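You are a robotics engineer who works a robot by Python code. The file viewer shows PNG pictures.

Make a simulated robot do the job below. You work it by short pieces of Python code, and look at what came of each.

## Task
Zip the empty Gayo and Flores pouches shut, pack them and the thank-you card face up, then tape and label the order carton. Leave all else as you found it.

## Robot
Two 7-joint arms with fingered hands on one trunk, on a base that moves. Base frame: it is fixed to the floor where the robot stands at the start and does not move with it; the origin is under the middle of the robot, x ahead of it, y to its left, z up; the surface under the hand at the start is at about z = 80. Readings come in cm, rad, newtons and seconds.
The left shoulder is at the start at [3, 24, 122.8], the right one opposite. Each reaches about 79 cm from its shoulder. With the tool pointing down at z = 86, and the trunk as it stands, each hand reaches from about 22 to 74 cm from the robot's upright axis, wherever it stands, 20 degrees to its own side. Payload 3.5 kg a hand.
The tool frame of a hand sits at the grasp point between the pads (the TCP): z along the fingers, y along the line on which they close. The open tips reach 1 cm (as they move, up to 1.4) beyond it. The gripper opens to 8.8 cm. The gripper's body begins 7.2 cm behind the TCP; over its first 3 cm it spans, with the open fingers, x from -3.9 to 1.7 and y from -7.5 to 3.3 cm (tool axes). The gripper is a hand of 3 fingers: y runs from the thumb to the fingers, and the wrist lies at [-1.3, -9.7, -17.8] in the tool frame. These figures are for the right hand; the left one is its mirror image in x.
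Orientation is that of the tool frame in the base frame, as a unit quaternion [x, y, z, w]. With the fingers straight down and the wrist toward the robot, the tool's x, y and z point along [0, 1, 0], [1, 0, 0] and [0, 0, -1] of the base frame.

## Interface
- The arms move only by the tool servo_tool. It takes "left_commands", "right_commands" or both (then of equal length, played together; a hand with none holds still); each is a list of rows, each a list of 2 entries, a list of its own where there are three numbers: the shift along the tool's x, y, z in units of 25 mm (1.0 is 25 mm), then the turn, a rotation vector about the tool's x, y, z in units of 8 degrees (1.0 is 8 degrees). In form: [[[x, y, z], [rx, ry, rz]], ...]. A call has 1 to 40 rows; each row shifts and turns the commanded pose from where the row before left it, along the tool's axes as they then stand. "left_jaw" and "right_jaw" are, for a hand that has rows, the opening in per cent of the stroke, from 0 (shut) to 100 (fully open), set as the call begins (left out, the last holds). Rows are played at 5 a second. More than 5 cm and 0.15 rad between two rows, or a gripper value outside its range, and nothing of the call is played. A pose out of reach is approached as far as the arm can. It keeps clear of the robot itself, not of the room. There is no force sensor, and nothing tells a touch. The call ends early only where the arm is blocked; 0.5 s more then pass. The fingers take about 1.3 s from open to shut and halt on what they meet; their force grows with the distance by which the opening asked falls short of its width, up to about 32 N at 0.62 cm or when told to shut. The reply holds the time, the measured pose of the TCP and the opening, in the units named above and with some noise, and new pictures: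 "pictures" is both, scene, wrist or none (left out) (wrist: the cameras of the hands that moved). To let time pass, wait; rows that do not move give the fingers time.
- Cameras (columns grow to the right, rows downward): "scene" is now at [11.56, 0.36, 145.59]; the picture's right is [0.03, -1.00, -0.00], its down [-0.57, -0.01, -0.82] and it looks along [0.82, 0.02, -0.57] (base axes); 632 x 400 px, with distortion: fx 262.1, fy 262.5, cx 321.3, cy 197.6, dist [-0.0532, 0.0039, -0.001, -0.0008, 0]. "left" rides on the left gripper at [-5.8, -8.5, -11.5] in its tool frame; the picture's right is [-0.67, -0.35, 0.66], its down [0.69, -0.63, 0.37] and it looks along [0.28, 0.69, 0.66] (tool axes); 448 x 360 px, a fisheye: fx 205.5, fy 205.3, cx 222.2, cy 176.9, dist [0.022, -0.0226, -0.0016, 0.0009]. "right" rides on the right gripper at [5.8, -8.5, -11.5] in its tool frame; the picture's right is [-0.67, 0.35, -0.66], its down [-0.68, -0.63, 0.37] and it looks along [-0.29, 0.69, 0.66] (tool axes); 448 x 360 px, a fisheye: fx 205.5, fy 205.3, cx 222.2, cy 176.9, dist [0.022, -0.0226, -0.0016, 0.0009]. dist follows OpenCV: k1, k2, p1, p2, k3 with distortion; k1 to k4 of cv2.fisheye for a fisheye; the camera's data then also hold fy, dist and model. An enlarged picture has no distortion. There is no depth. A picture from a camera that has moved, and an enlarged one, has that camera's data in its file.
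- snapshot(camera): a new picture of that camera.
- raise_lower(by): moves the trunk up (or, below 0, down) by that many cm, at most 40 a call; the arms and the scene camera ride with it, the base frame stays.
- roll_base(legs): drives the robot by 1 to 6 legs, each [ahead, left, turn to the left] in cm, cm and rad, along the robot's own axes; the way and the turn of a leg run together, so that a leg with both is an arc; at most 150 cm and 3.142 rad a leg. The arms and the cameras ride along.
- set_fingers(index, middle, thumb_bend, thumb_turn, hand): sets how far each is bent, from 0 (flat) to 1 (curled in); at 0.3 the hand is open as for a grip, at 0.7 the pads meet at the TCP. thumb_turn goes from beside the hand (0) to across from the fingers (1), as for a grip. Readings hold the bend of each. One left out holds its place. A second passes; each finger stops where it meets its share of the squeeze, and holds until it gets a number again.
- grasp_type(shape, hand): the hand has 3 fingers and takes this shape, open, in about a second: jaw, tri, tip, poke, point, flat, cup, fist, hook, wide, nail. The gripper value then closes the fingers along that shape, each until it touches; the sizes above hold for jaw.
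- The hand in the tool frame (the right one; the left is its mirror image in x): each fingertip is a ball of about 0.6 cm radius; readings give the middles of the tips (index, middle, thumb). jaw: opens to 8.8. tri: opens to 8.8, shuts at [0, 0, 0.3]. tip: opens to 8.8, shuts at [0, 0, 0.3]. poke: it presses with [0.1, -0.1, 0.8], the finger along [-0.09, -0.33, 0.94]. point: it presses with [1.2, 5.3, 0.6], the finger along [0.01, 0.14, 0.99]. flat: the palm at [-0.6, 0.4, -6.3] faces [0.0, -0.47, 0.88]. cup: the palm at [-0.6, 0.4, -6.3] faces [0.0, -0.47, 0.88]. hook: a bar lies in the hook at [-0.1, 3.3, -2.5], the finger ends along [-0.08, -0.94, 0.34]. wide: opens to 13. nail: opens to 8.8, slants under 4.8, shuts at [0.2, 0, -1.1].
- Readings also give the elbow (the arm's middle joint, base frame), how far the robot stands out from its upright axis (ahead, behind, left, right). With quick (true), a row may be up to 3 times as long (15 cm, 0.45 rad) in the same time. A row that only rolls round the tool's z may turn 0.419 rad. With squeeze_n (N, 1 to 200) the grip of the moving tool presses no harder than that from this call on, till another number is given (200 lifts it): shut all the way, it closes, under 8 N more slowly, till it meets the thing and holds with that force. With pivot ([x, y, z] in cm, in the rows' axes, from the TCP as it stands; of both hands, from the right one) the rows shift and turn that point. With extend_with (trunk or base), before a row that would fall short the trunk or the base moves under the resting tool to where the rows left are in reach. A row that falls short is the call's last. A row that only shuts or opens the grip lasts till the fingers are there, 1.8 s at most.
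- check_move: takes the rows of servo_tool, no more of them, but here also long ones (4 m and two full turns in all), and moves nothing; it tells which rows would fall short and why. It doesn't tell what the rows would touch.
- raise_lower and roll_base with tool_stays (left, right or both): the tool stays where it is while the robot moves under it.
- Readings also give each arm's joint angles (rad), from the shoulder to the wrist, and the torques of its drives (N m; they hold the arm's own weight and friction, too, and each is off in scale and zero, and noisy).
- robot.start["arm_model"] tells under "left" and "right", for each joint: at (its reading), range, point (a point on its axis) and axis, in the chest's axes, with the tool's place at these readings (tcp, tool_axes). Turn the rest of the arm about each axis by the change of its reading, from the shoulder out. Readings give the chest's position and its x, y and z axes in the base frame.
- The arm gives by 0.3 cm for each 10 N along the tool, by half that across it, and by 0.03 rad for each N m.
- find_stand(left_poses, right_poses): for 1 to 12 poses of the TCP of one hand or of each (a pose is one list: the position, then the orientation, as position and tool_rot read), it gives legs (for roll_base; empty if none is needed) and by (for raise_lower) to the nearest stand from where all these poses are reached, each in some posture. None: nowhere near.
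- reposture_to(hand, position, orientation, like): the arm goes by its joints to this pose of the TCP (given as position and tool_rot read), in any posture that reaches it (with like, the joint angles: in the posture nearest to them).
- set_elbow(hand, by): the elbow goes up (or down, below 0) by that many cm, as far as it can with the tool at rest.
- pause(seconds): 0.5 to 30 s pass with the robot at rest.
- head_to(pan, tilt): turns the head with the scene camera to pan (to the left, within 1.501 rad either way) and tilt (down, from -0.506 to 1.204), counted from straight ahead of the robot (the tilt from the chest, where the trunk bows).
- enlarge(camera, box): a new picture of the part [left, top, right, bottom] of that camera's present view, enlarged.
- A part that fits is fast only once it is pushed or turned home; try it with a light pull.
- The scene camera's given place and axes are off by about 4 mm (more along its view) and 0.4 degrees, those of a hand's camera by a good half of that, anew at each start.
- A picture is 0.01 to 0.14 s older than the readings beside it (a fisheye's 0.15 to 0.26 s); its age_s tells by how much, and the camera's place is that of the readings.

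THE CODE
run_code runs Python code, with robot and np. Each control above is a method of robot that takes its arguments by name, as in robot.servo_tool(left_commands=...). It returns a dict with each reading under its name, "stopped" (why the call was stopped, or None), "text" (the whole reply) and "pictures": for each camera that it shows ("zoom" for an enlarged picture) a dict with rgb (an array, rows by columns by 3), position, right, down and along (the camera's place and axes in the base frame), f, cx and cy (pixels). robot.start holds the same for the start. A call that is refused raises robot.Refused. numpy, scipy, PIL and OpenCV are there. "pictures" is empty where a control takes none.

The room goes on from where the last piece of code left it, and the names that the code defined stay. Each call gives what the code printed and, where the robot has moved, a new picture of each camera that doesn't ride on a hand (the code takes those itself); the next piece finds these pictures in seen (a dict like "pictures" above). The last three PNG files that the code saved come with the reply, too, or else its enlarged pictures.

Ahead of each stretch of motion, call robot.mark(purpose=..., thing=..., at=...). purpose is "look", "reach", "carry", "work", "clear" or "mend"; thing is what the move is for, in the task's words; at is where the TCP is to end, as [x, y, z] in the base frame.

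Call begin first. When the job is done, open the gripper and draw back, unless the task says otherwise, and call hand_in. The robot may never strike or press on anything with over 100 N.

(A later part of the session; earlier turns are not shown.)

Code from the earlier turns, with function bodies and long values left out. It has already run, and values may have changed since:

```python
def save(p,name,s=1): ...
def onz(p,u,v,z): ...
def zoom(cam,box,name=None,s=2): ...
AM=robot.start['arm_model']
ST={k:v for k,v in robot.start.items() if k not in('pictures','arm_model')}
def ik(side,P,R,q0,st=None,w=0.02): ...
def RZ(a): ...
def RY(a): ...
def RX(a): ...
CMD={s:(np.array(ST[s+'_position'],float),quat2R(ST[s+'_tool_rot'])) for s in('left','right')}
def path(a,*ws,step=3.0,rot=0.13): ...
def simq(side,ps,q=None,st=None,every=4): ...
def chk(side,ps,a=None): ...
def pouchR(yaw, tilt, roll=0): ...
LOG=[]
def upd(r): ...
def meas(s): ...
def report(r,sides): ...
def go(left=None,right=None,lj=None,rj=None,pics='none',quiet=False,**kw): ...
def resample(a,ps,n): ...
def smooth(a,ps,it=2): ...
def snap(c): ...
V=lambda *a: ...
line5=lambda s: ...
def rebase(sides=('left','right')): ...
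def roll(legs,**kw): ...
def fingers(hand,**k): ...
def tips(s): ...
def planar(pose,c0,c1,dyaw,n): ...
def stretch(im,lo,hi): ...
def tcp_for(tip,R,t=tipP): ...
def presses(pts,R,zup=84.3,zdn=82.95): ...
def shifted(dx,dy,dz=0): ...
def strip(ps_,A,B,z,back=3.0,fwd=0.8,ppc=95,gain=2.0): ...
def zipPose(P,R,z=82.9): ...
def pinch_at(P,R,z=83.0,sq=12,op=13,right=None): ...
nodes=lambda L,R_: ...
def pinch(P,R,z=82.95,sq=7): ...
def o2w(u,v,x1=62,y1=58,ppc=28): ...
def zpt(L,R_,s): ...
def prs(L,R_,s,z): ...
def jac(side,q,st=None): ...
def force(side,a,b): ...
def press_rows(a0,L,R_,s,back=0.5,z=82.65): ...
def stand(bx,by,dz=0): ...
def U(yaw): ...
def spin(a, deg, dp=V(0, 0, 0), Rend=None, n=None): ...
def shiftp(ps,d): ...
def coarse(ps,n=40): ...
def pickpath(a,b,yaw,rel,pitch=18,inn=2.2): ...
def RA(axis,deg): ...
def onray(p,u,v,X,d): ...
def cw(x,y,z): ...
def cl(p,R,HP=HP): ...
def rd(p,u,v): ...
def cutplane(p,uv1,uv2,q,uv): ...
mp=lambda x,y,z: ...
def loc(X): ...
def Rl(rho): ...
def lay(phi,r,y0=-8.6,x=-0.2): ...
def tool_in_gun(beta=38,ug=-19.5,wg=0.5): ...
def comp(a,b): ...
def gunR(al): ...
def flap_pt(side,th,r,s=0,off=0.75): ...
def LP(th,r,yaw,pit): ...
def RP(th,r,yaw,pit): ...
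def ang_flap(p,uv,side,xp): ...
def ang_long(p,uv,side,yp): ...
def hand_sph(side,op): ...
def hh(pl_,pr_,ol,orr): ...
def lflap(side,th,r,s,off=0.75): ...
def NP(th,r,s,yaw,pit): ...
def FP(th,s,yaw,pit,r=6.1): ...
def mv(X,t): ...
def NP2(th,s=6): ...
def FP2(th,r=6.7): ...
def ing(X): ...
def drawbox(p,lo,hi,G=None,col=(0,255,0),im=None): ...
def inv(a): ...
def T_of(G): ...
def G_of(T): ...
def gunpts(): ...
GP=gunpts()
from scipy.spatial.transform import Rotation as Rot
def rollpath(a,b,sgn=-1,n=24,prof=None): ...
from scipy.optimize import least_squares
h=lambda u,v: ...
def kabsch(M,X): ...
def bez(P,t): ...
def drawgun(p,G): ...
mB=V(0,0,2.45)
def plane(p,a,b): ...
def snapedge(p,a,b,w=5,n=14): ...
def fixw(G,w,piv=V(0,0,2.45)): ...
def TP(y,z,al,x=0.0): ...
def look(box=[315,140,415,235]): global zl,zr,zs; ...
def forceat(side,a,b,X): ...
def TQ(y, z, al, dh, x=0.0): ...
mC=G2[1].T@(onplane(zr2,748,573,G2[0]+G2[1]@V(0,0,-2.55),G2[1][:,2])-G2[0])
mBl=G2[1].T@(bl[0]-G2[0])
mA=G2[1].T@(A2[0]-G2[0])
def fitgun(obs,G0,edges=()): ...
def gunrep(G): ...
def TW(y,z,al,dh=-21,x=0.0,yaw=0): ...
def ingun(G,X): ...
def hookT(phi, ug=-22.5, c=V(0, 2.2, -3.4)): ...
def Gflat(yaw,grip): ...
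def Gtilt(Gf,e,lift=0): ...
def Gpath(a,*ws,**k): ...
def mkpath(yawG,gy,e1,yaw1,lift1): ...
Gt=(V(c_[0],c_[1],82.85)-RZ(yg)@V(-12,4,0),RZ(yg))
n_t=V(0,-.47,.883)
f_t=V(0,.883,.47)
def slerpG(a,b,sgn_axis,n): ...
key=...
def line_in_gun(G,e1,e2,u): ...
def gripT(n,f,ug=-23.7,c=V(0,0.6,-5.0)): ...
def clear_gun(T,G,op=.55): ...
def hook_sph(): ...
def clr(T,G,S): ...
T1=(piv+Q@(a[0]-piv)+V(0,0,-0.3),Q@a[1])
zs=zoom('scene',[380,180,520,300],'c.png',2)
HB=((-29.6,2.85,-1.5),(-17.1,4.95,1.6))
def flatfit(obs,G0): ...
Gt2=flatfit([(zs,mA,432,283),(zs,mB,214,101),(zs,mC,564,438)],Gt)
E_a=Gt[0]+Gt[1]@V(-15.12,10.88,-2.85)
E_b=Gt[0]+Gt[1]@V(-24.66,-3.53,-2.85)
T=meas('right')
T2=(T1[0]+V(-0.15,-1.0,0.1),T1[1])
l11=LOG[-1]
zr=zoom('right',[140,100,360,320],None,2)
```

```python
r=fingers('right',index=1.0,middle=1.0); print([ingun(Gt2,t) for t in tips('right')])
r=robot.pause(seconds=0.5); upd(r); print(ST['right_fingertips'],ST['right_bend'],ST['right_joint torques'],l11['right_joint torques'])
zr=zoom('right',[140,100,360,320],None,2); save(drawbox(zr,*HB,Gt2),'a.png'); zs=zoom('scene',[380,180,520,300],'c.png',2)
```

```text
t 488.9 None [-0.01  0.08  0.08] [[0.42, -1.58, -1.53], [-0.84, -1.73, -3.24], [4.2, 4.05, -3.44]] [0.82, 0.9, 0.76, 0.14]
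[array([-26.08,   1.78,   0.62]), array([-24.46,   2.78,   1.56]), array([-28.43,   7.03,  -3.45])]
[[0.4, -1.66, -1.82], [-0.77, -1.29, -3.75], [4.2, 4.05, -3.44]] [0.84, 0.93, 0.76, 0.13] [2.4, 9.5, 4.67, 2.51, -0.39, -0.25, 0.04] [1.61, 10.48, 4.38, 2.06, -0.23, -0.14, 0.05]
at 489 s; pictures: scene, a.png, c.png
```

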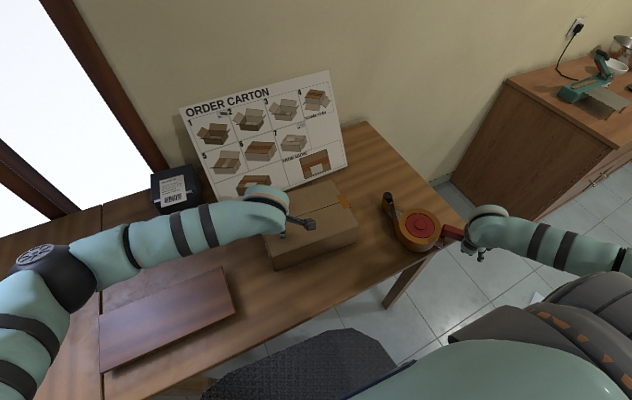

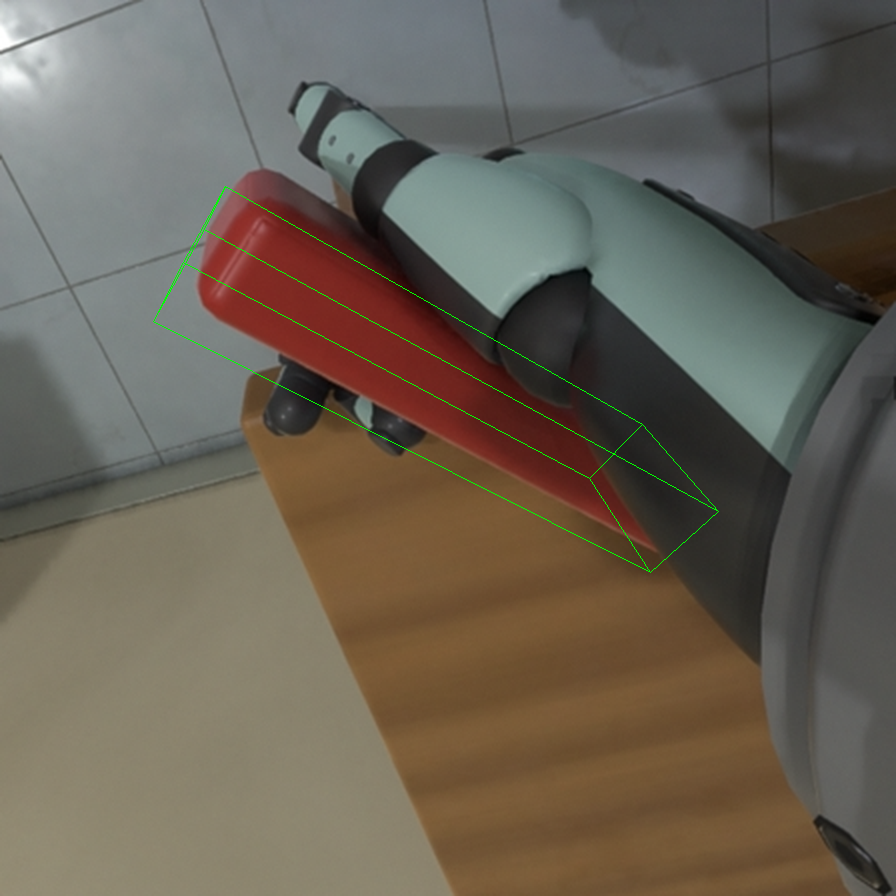

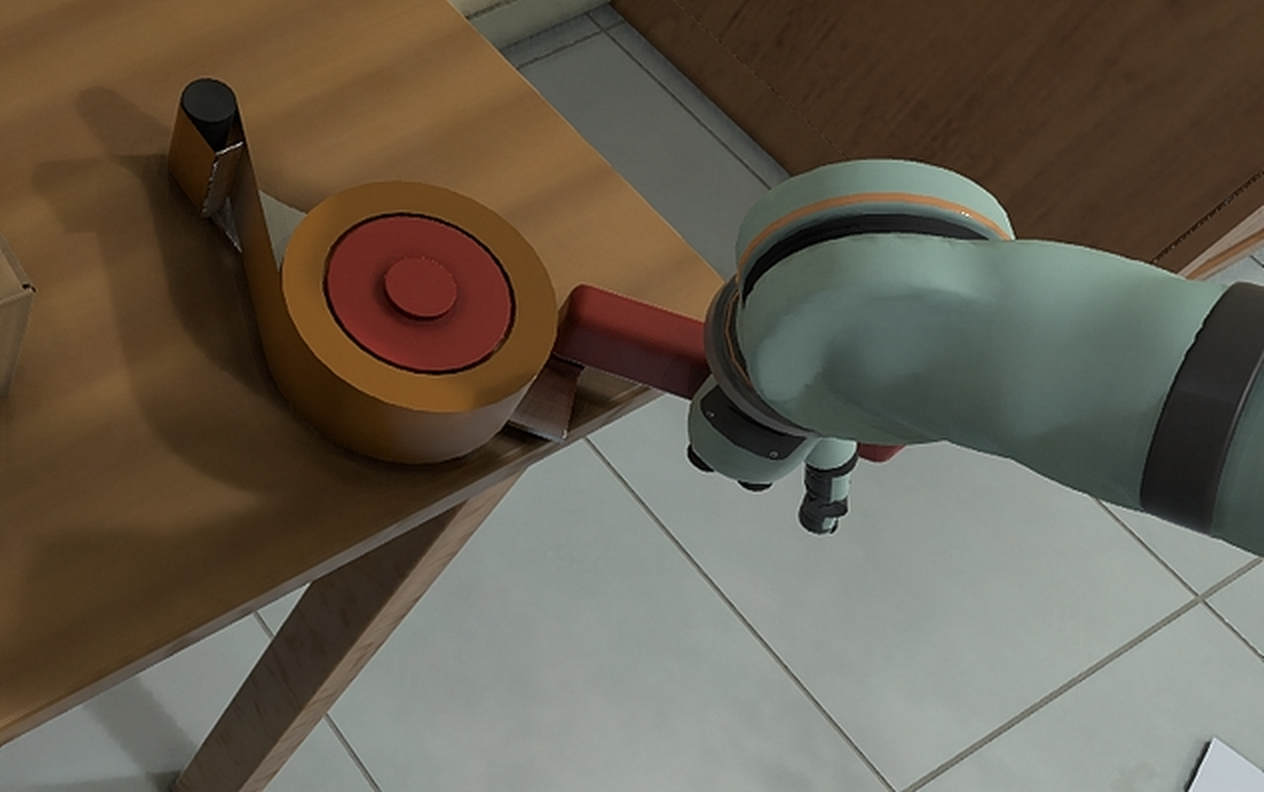

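```python
zsA=zs; zrA=zoom('right',[150,100,350,300],None,1); TA=meas('right')
T3=(T2[0]+V(0.8,0.6,3.2),T2[1]); robot.mark(purpose='carry',thing='tape gun',at=[float(x) for x in T3[0]])
r=go(right=path(CMD['right'],T3,step=.9)); l12=LOG[-1]; print(ST['right_fingertips'],ST['right_bend'],force('right',l11,l12))
zrB=zoom('right',[150,100,350,300],None,1); save(np.hstack([zrA['rgb'],zrB['rgb']]),'a.png',1.6); zs=zoom('scene',[380,180,520,300],'c.png',2); zl=zoom('left',[300,0,430,130],'b.png',2)
```

```text
t 490.6 stopped: None
  right [ 41.4  -39.24  84.6 ] err [ 0.05 -0.08  0.12] rot [-0.36  0.02 -0.12] w 5.55 q [-0.38  1.29 -0.17  2.    0.97 -1.35 -1.1 ]
[[0.47, -1.8, -1.79], [-0.84, -1.18, -3.85], [4.06, 4.16, -3.46]] [0.84, 0.94, 0.76, 0.13] [-5.37  0.53  3.36]
at 491 s; pictures: scene, a.png, c.png, b.png
```

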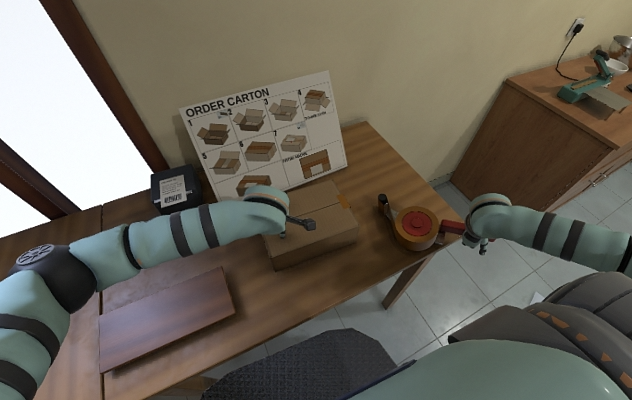

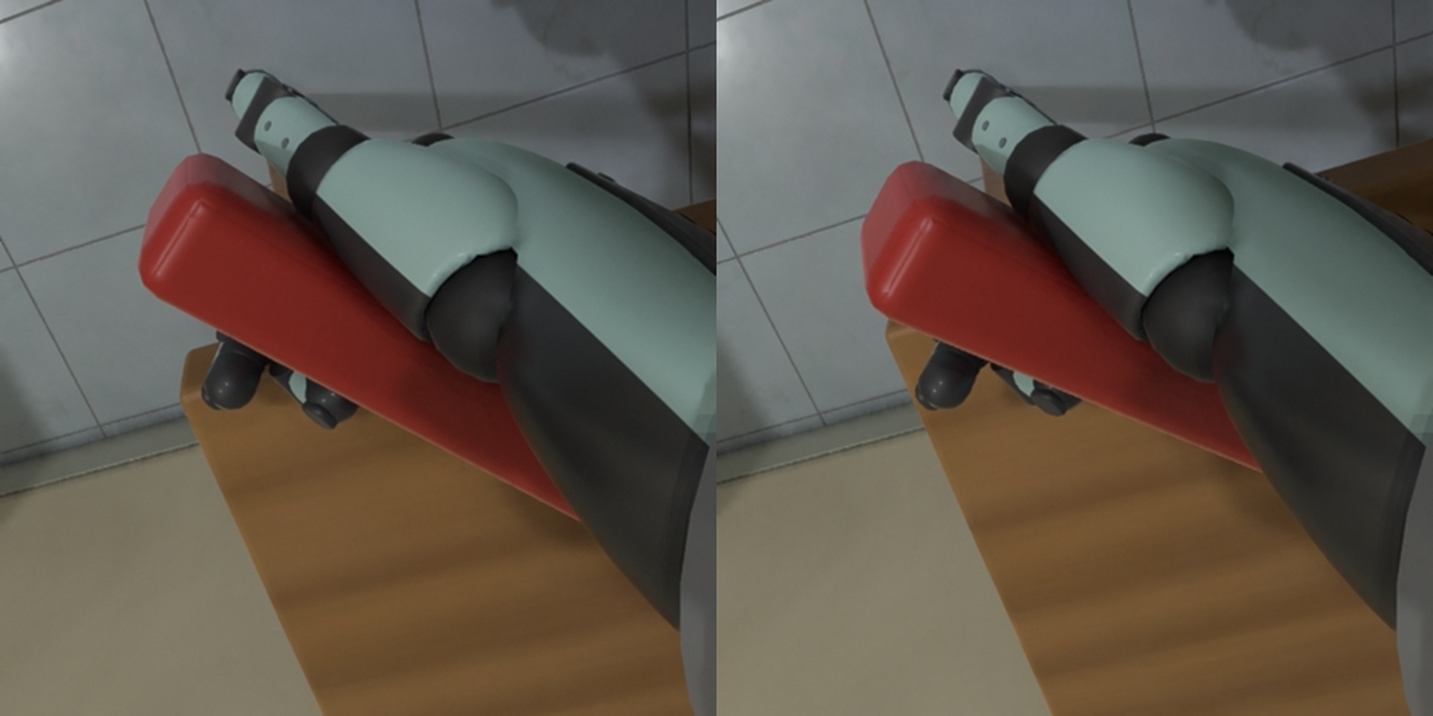

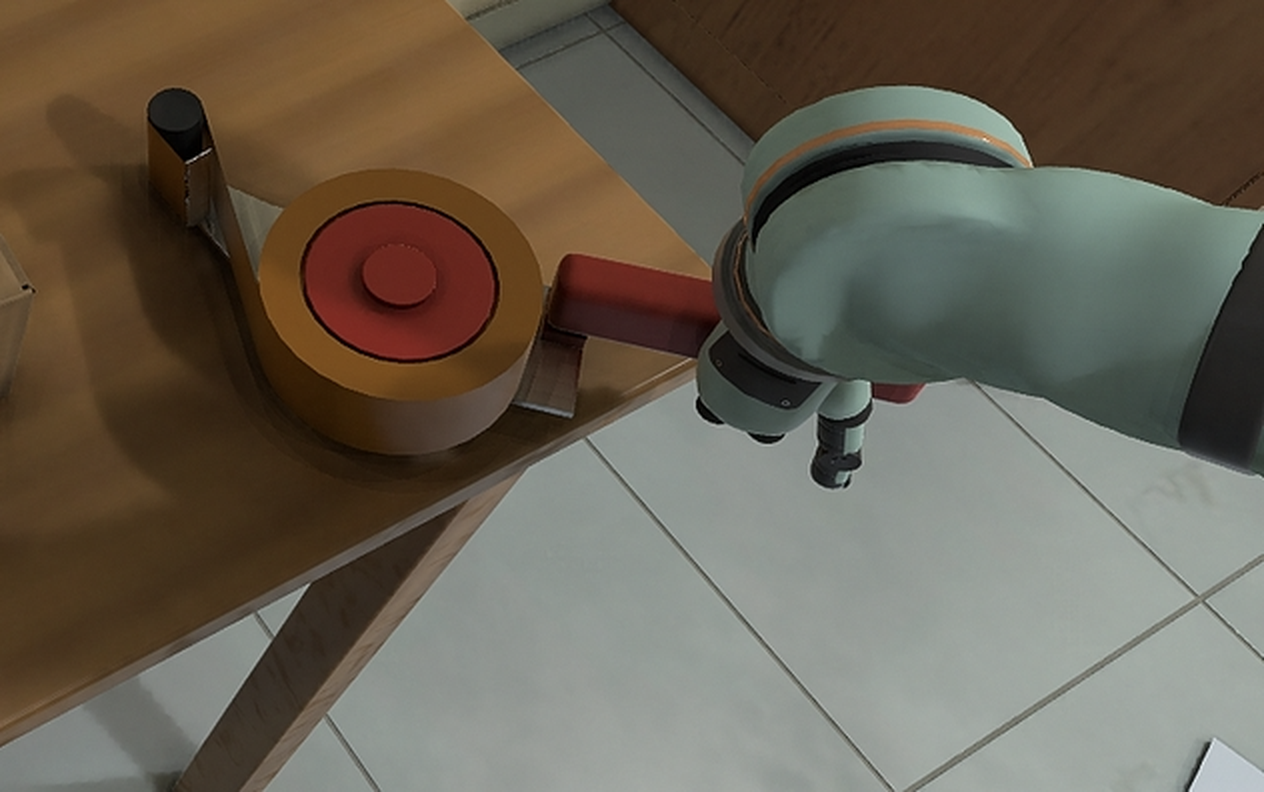

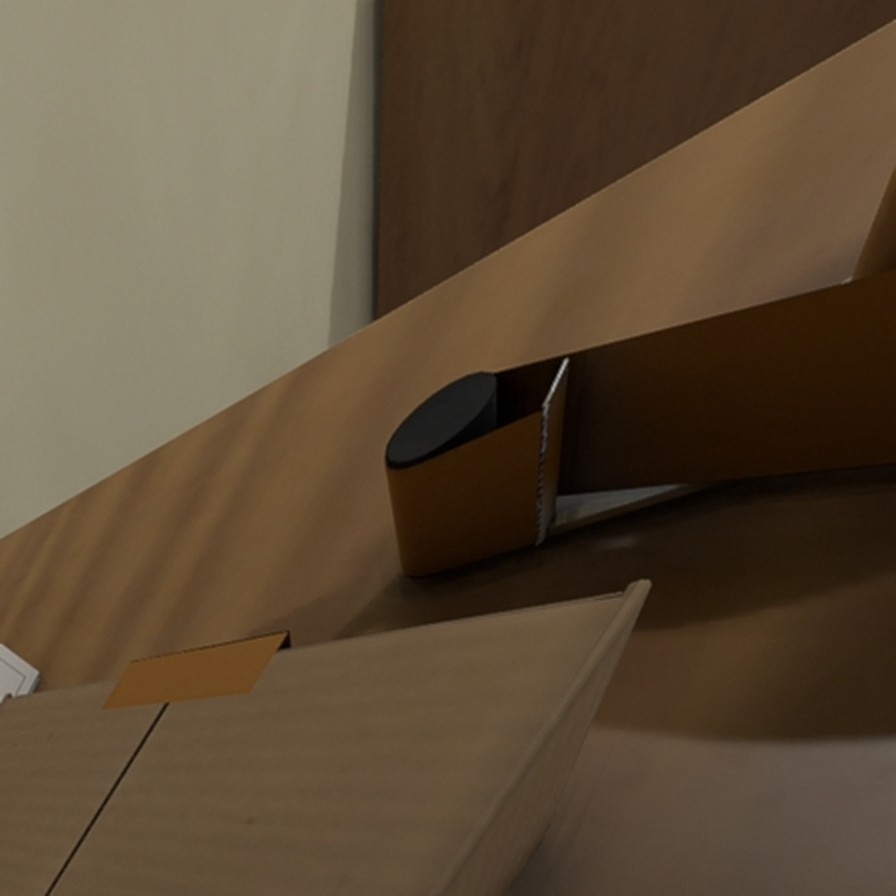

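```python
G6=fitgun([(zs,mA,399,274),(zs,mB,175,110),(zl,mB,442,418),(zs,mC,574,416),(zs,mBl,186,163),(zl,mBl,543,406)],Gt2,[(zl,(388,470),(402,568))])
T=meas('right'); FN=np.c_[V(1,0,0),f_t,n_t]
def hc(X,T=None): T=T or meas('right'); return (FN.T@(T[1].T@(X-T[0])-V(0,.6,-5))).round(2)
print(G6[0],G6[1]); print('axes in (x,f,n)',(FN.T@T[1].T@G6[1]).round(2))
for u in(-17,-20,-22,-24,-26,-28,-29.5): print(u,hc(G6[0]+G6[1]@V(u,3.9,0)))
print([hc(t) for t in tips('right')],[ingun(G6,t) for t in tips('right')])
zr=zoom('right',[150,100,350,300],None,2); save(drawbox(zr,*HB,G6),'a.png')
```

```text
res [0.03 0.06 0.21 0.09 0.1  0.05] [-0.01]
roller [ -0.82 -23.2   83.14] alpha -77.4 w yaw -115.5 pitch 80.4 TCP in gun [-25.91   0.16  -2.71] tool z in gun [-0.2  -0.81 -0.55]
[ 59.24 -20.32  83.14] [[ 0.68 -0.73  0.07]
 [ 0.72  0.68  0.15]
 [-0.16 -0.05  0.99]]
axes in (x,f,n) [[-0.94  0.32 -0.13]
 [ 0.15  0.05 -0.99]
 [-0.31 -0.95 -0.09]]
-17 [-7.49  0.7  -1.88]
-20 [-4.68  0.24 -0.94]
-22 [-2.81 -0.07 -0.32]
-24 [-0.93 -0.38  0.31]
-26 [ 0.94 -0.69  0.94]
-28 [ 2.81 -1.    1.57]
-29.5 [ 4.22 -1.23  2.04]
[array([ 0.47, -0.61,  3.96]), array([-0.84, -1.03,  1.85]), array([ 4.06,  3.87, -0.31])] [array([-26.49,   0.89,  -0.3 ]), array([-24.67,   2.44,   0.49]), array([-27.83,   6.31,  -4.79])]
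at 491 s; pictures: a.png
```

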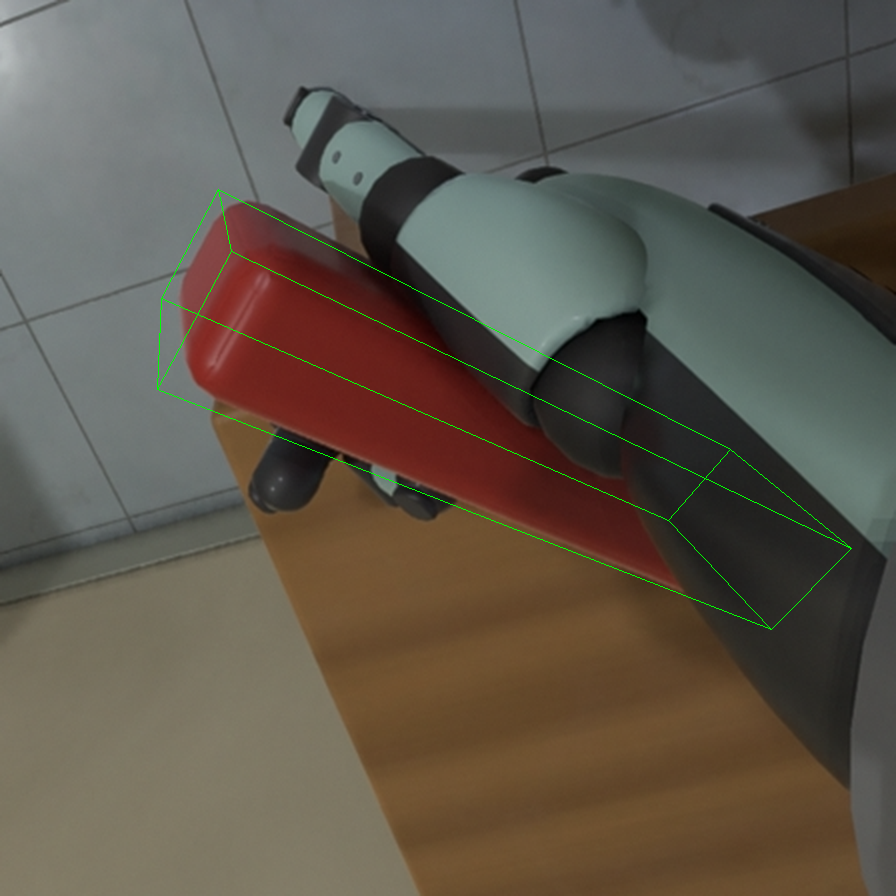

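```python
TG6=comp(inv(G6),meas('right')); CMD['right']=meas('right'); print(TG6)
def Gey(P,yaw,e,lift):   # plate tip at P
    R=RZ(yaw)@RY(e); return V(P[0],P[1],80+lift)-R@V(1.0,0,-2.85),R
P0=G6[0]+G6[1]@V(1,0,-2.85); print(P0)
Gu=(cw(0,-18.0,85.5),gunR(0))
Gs=[Gey(P0,58,28,0.2),Gey(P0,85,50,1.0),Gey(P0+V(0,1.5,0),130,72,2.8),Gu]
ps=smooth(CMD['right'],path(CMD['right'],*[comp(g,TG6) for g in Gs],step=3,rot=.11),2); print(len(ps))
for p in ps[::4]:
    G=comp(p,inv(TG6)); X=G[0]+GP@G[1].T; print(G[0],X.min(0),X.max(0),p[0]+p[1]@V(-1.3,-9.7,-17.8))
simq('right',ps,every=6)
r=chk('right',ps+[comp((p,gunR(al)),TG6) for p,al in key[:4]])
```

```text
(array([-25.91,   0.16,  -2.71]), array([[-0.94,  0.28, -0.2 ],
       [ 0.32,  0.49, -0.81],
       [-0.13, -0.83, -0.55]]))
[ 59.71 -20.03  80.17]
27
[ 59.64 -19.89  83.08] [ 36.6  -40.54  80.18] [ 61.13 -18.04  92.5 ] [ 39.18 -28.1  103.15]
[ 59.99 -18.81  83.12] [ 43.37 -40.64  80.19] [ 61.75 -16.54 100.95] [ 45.57 -25.2  108.41]
[ 59.8  -18.03  83.35] [ 46.8  -38.65  80.62] [ 61.28 -15.34 106.87] [ 49.15 -21.79 110.94]
[ 58.21 -16.74  83.66] [ 47.3  -34.12  81.22] [ 60.15 -13.92 110.58] [ 47.86 -18.53 111.56]
[ 57.81 -16.47  84.29] [ 48.82 -28.87  82.22] [ 62.63 -13.71 113.48] [ 46.28 -17.33 111.77]
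[ 57.91 -16.48  84.68] [ 51.06 -29.1   82.94] [ 63.04 -14.08 114.78] [ 43.98 -19.66 110.84]
[ 58.98 -15.79  85.09] [ 54.88 -27.94  83.71] [ 62.84 -14.14 115.5 ] [ 43.75 -23.12 109.65]
0 [ 42.81 -39.44  86.69] [-0.29  1.33 -0.2   2.    1.05 -1.49 -1.11] 0.0
6 [ 52.54 -38.58  97.33] [ 0.18  1.36 -0.41  2.01  1.22 -2.05 -1.3 ] 0.0
12 [ 60.6  -32.55 104.23] [ 0.36  1.37 -0.58  2.11  0.84 -1.94 -1.72] 0.0
18 [ 64.54 -23.86 108.73] [ 0.42  1.5  -0.73  2.21  0.29 -1.39 -2.07] 0.0
24 [ 63.21 -17.4  110.75] [ 0.29  1.62 -0.73  2.14 -0.65 -0.73 -1.82] 0.0
26 [ 62.75 -15.26 111.41] [ 0.28  1.6  -0.7   2.07 -1.11 -0.59 -1.54] 0.0
every row is in reach
right fingertips at the last pose, as now bent (base frame): [[60.2, 6.5, 116.2], [59.3, 4.7, 114.7], [64.5, 1.5, 118.5]]
at 491 s; pictures: scene
```

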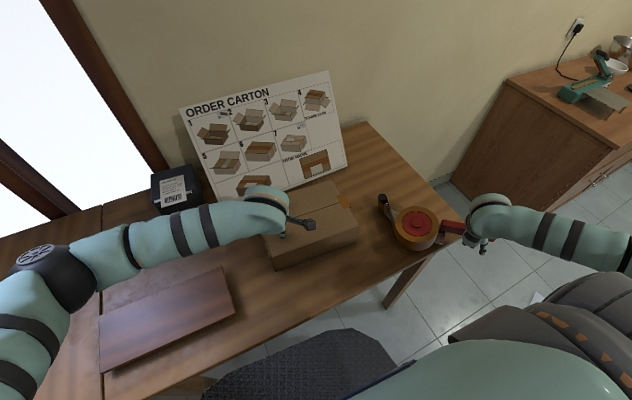

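```python
Gu=(cw(0,-19.0,86.0),gunR(0))
Gs=[Gey(P0,58,28,0.3),Gey(P0,85,50,1.3),Gey(P0+V(0,0.5,0),130,72,3.3),Gu]
ps=smooth(CMD['right'],path(CMD['right'],*[comp(g,TG6) for g in Gs],step=3,rot=.11),2)
robot.mark(purpose='carry',thing='tape gun',at=[float(x) for x in ps[-1][0]])
r=go(right=ps); l13=LOG[-1]; print(ST['right_fingertips'],ST['right_bend'])
G=comp(meas('right'),inv(TG6))
pr=snap('right'); save(drawgun(pr,G),'a.png',2)
zl=zoom('left',[290,0,420,130],None,2); save(drawgun(zl,G),'b.png')
zs=zoom('scene',[320,80,470,235],None,2); save(drawgun(zs,G),'c.png')
```

```text
t 496.4 stopped: None
  right [ 62.65 -16.2  111.99] err [-0.1   0.06  0.08] rot [1.39 0.12 0.08] w 5.59 q [ 0.15  1.61 -0.57  2.06 -1.19 -0.56 -1.45]
[[0.63, -2.12, -2.38], [-0.83, -1.08, -3.96], [4.06, 4.16, -3.46]] [0.87, 0.94, 0.76, 0.13]
at 496 s; pictures: scene, a.png, b.png, c.png
```

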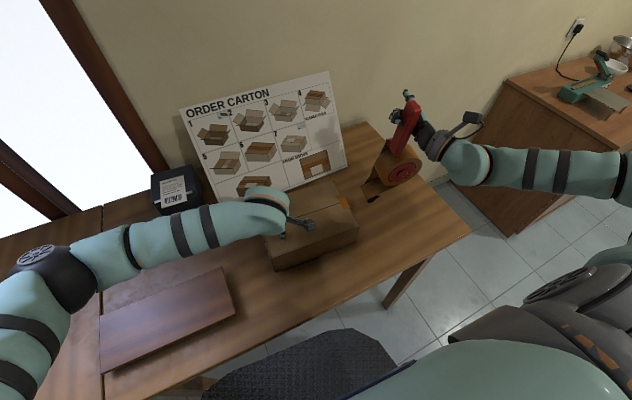

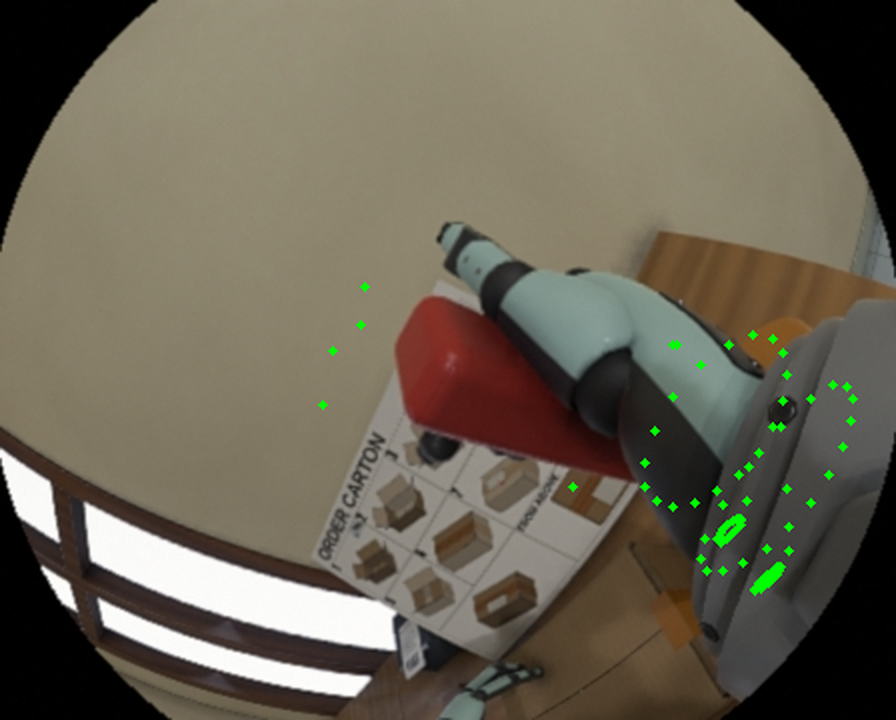

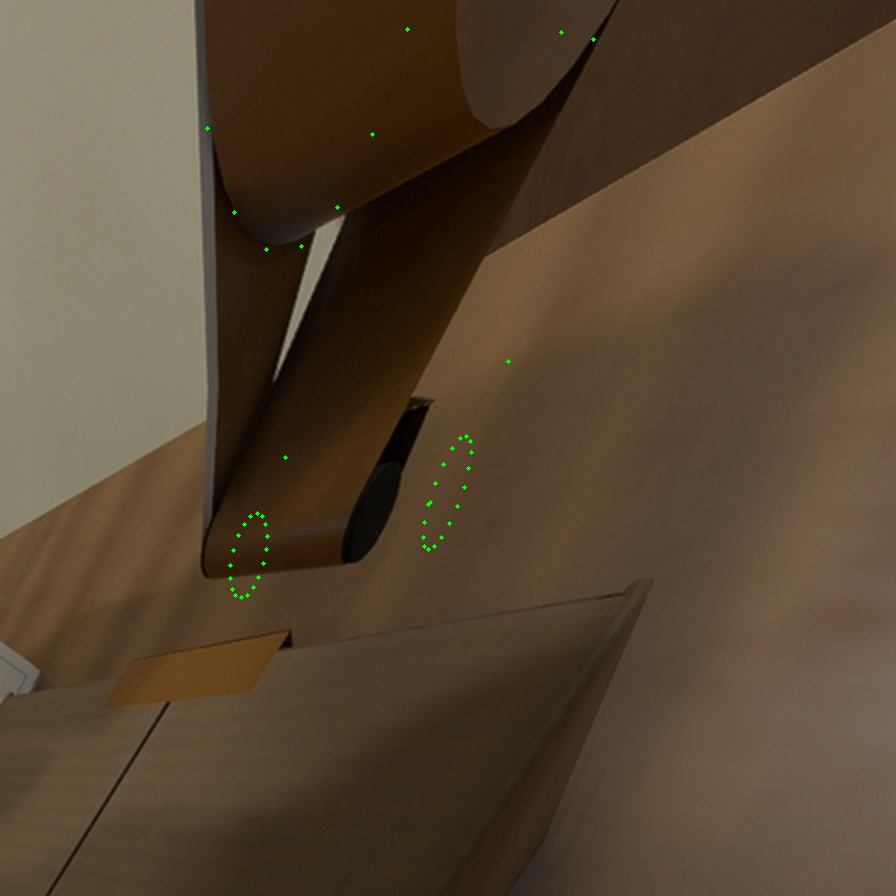

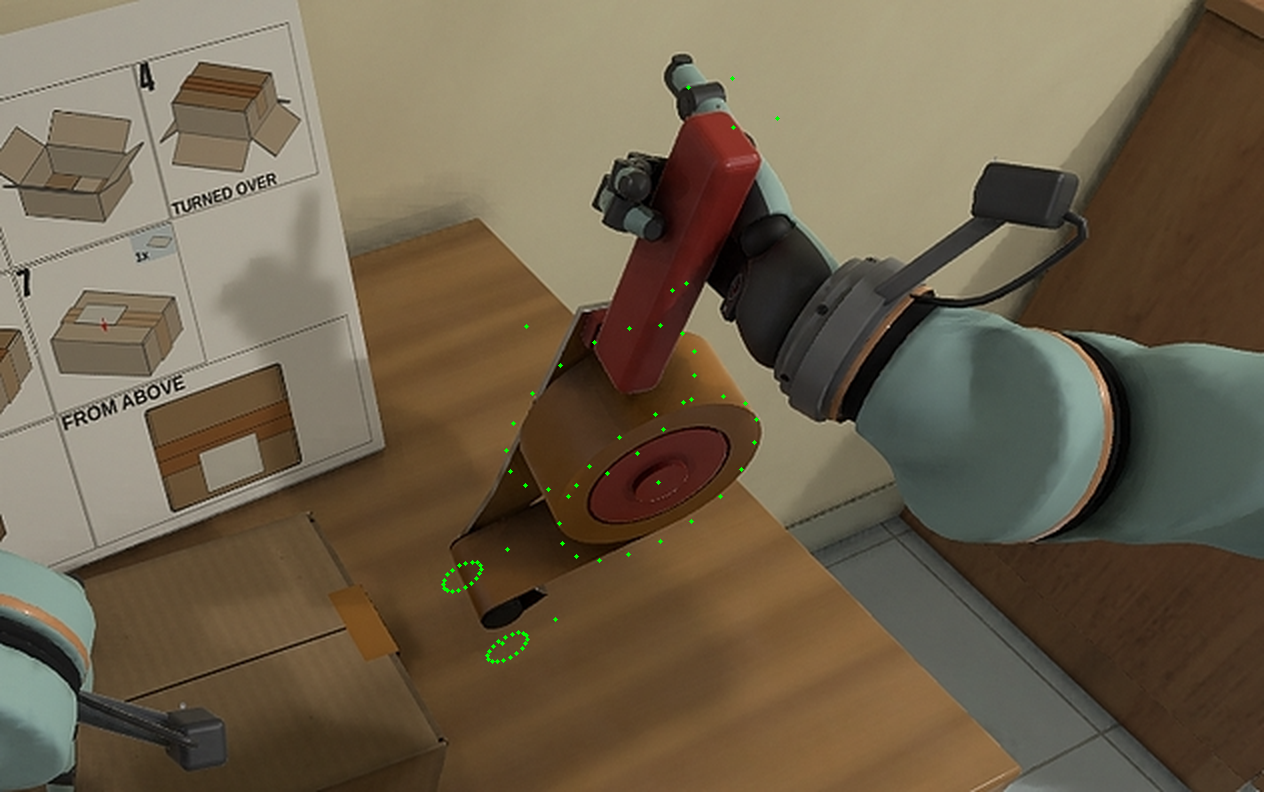

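```python
zs=zoom('scene',[335,135,435,230],'c.png',2); save(zl,'b.png')
```

```text
at 496 s; pictures: c.png, b.png
```

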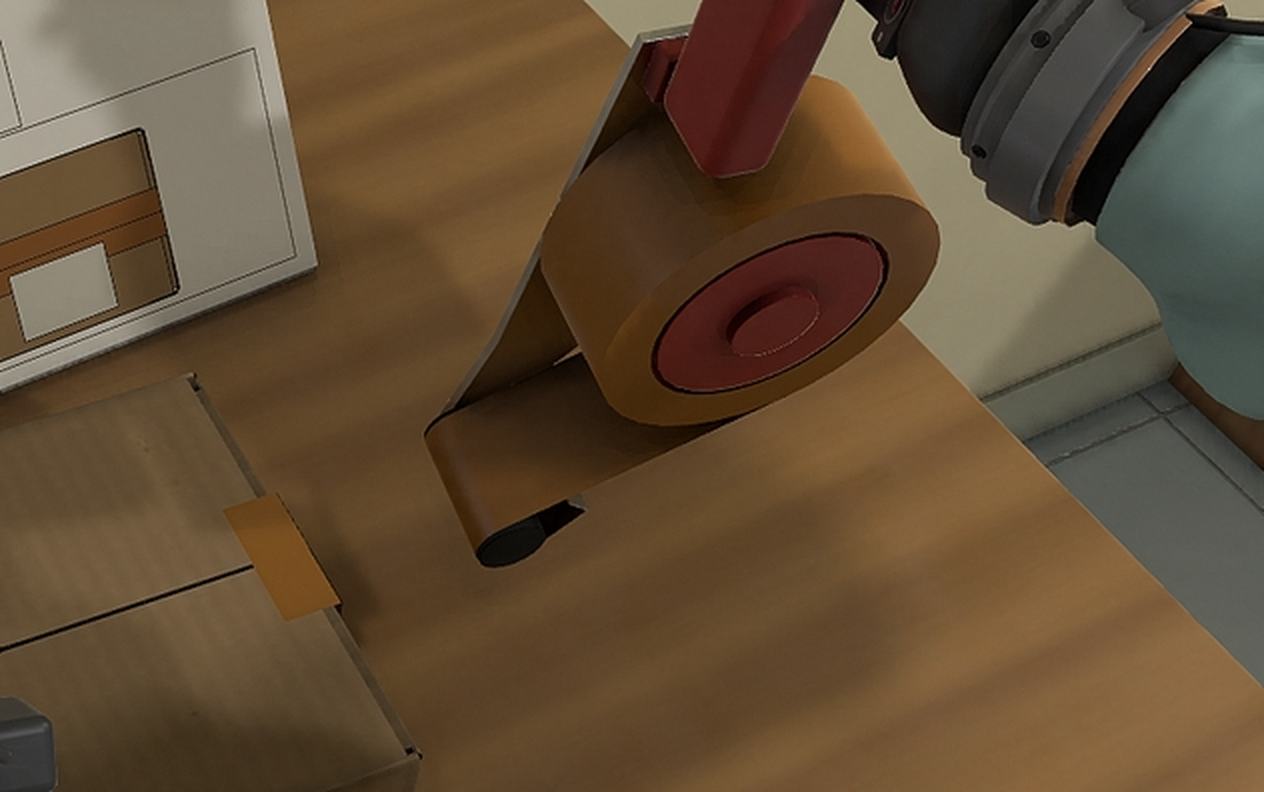

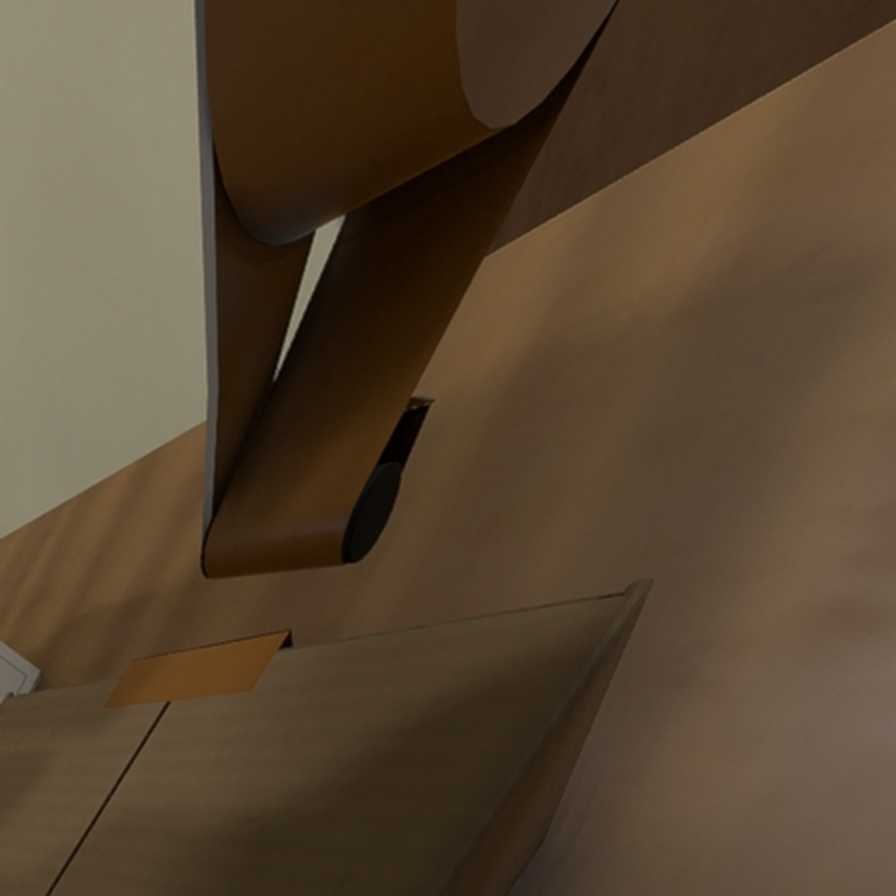

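```python
G7=fitgun([(zs,mA,775,322),(zs,mB,511,546),(zl,mB,376,512),(zs,mBl,583,511),(zl,mBl,433,401)],G,[(zs,(427,440),(474,550)),(zl,(215,577),(340,565)),(zs,(852,92),(928,208)),(zl,(300,238),(490,137))])
CMD['right']=meas('right'); TG=comp(inv(G7),CMD['right']); T=CMD['right']; print('axes in (x,f,n)',(FN.T@T[1].T@G7[1]).round(2)); print([ingun(G7,t) for t in tips('right')],[hc(G7[0]+G7[1]@V(u,3.9,0)) for u in(-22,-25,-28)])
ks=[(-12.6,82.6,0),(-12.6,88.5,0),(-11,89.8,5),(-6,89.8,8),(-3,89.8,8),(0,89.8,8),(3,89.8,10),(6,89.8,12),(10.5,89.8,20),(12.3,88.4,60),(12.3,82.5,60),(12.3,82.5,20)]
r=chk('right',[TP(*k) for k in ks])
q=np.array(ST['right_joint angles']); prev=CMD['right']
def elbow_of(side,q):
    am=AM[side]; pts=np.array(am['point'],float); axs=np.array(am['axis'],float); d=np.array(q)-np.array(am['at']); X=pts[3].copy()
    for i in(2,1,0): X=pts[i]+Rot.from_rotvec(axs[i]*d[i]).as_matrix()@(X-pts[i])
    return np.array(ST['chest position'])+np.array(ST['chest axes']).T@X
print(elbow_of('right',q),ST['right_elbow'])
for k in ks:
    for T in path(prev,TP(*k)): q,e=ik('right',*T,q,w=.3)
    prev=T; print(k,'wrist',T[0]+T[1]@V(-1.3,-9.7,-17.8),'elbow',elbow_of('right',q),q,round(e,1),hh(CMD['left'],T,.8,.1))
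```

```text
res [0.21 0.15 0.1  0.09 0.25] [-0.   -0.13  0.11 -0.1 ]
roller [  1.73 -19.42  86.  ] alpha -0.5 w yaw -5.6 pitch -5.5 TCP in gun [-25.78  -0.87  -3.34] tool z in gun [-0.16 -0.86 -0.48]
axes in (x,f,n) [[-0.91  0.31 -0.26]
 [ 0.25 -0.05 -0.97]
 [-0.32 -0.95 -0.03]]
[array([-26.76,   0.52,  -0.57]), array([-24.79,   1.84,  -0.31]), array([-27.39,   5.05,  -6.19])] [array([-2.81, -0.69, -1.14]), array([-0.07, -1.45, -0.19]), array([ 2.68, -2.21,  0.76])]
right hand would fall short: row 10, 11, 12 (row 10: the arm would meet the other arm; short by 17.0 cm and 0.593 rad; the last pose is in reach with the trunk moved by -5.0 cm; with extend_with the robot looks for a place from which the rows are in reach)
right fingertips at the last pose, as now bent (base frame): [[60.5, 23.7, 107.1], [60.2, 21.7, 105.7], [66.0, 19.7, 109.3]]
[ 21.49 -37.1  122.59] [21.49, -37.14, 122.87]
(-12.6, 82.6, 0) wrist [ 46.34 -19.91 107.94] elbow [ 25.26 -36.16 118.76] [ 0.4   1.46 -0.8   2.09 -0.92 -0.44 -1.85] 0.0 (17.4, (14, 11))
(-12.6, 88.5, 0) wrist [ 46.34 -19.91 113.84] elbow [ 25.05 -36.51 123.66] [ 0.52  1.61 -0.8   2.19 -0.71 -0.43 -1.91] 0.0 (19.7, (14, 11))
(-11, 89.8, 5) wrist [ 46.32 -16.06 115.92] elbow [ 27.49 -35.86 124.8 ] [ 0.78  1.59 -1.01  2.27 -0.31 -0.55 -2.27] 0.0 (17.1, (13, 7))
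(-6, 89.8, 8) wrist [ 46.3   -9.68 116.3 ] elbow [ 32.44 -33.96 122.96] [ 0.97  1.42 -1.14  2.34  0.   -0.8  -2.5 ] 0.0 (12.1, (13, 9))
(-3, 89.8, 8) wrist [ 46.29  -6.68 116.3 ] elbow [ 34.92 -32.52 121.66] [ 1.02  1.32 -1.17  2.34  0.08 -0.92 -2.54] 0.0 (9.5, (13, 11))
(0, 89.8, 8) wrist [ 46.28  -3.68 116.3 ] elbow [ 37.38 -30.7  120.35] [ 1.06  1.21 -1.18  2.34  0.15 -1.04 -2.56] 0.0 (7.0, (13, 11))
(3, 89.8, 10) wrist [ 46.27   0.25 116.51] elbow [ 40.46 -27.77 119.13] [ 1.12  1.07 -1.21  2.31  0.24 -1.19 -2.6 ] 0.0 (4.0, (13, 11))
(6, 89.8, 12) wrist [ 46.25   4.18 116.69] elbow [ 43.15 -24.35 118.08] [ 1.17  0.93 -1.23  2.27  0.32 -1.32 -2.62] 0.0 (1.6, (13, 11))
(10.5, 89.8, 20) wrist [ 46.22  12.47 117.08] elbow [ 47.21 -16.25 117.25] [ 1.28  0.65 -1.27  2.12  0.47 -1.55 -2.69] 0.0 (0.1, (13, 12))
(12.3, 88.4, 60) wrist [ 46.16  32.01 109.86] elbow [ 46.87   4.56 118.28] [ 1.53 -0.01 -1.57  1.37  0.81 -1.71 -3.  ] 0.0 (9.9, (13, 13))
(12.3, 82.5, 60) wrist [ 46.16  32.01 103.96] elbow [ 45.56   5.62 115.28] [ 1.45 -0.08 -1.68  1.23  0.7  -1.6  -2.97] 0.0 (9.9, (13, 13))
(12.3, 82.5, 20) wrist [ 46.22  14.27 109.78] elbow [ 47.83 -13.59 116.63] [ 1.31  0.56 -1.53  1.98  0.3  -1.51 -2.47] 0.0 (-5.7, (13, 12))
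at 496 s; pictures: scene
```

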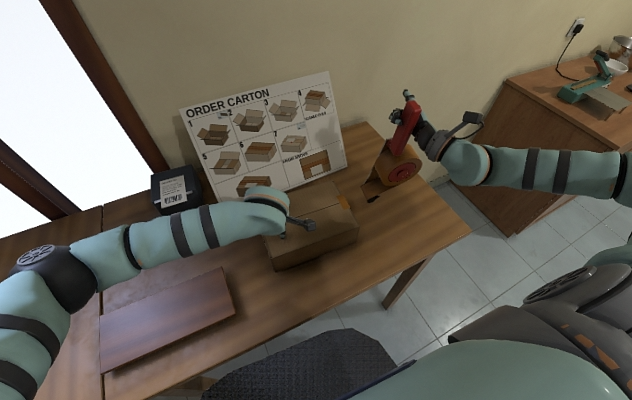

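```python
ps=smooth(CMD['right'],path(CMD['right'],(*TP(-14.2,83.0,0,-0.1),1.3),(*TP(-12.6,82.9,0,-0.1),0.55)),1)
robot.mark(purpose='work',thing='order carton (tape gun on the right end wall)',at=[float(x) for x in ps[-1][0]])
r=go(right=ps); l14=LOG[-1]; zsA=zoom('scene',[325,90,435,230],None,1)
r=go(right=path(CMD['right'],TQ(-12.6,82.9,0,-5,-0.1),rot=.022)); l15=LOG[-1]
print(ST['right_fingertips'],ST['right_bend'],forceat('right',l14,l15,cw(0,-11.3,83)),force('left',l14,l15))
zsB=zoom('scene',[325,90,435,230],None,1); save(np.vstack([zsA['rgb'][:,130:520],zsB['rgb'][:,130:520]]).reshape(2,-1,390,3).transpose(1,0,2,3).reshape(-1,780,3),'a.png',2)
zs=zoom('scene',[345,185,385,225],'c.png',2); zl=zoom('left',[290,0,420,130],'b.png',2)
```

```text
t 498.5 stopped: None
  right [ 63.33  -8.98 108.57] err [ 0.07 -0.15 -0.11] rot [-0.05 -0.47 -0.  ] w 5.59 q [ 0.38  1.46 -0.77  2.1  -0.94 -0.44 -1.85]
t 499.8 stopped: None
  right [ 63.38  -8.93 108.41] err [ 0.12 -0.1  -0.27] rot [-0.58 -0.14  0.19] w 5.62 q [ 0.33  1.42 -0.72  2.08 -1.03 -0.43 -1.73]
[[0.63, -2.12, -2.38], [-0.83, -1.08, -3.96], [4.06, 4.16, -3.46]] [0.87, 0.94, 0.76, 0.13] (array([-0.77, -2.17,  1.11]), array([ 0.27, -1.  , -0.41,  0.86,  0.32, -0.14,  0.09]), array([ 0.12,  0.09, -0.24,  0.18,  0.13, -0.27, -0.23])) [ 0.83 -0.98 -1.07]
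at 500 s; pictures: scene, a.png, c.png, b.png
```

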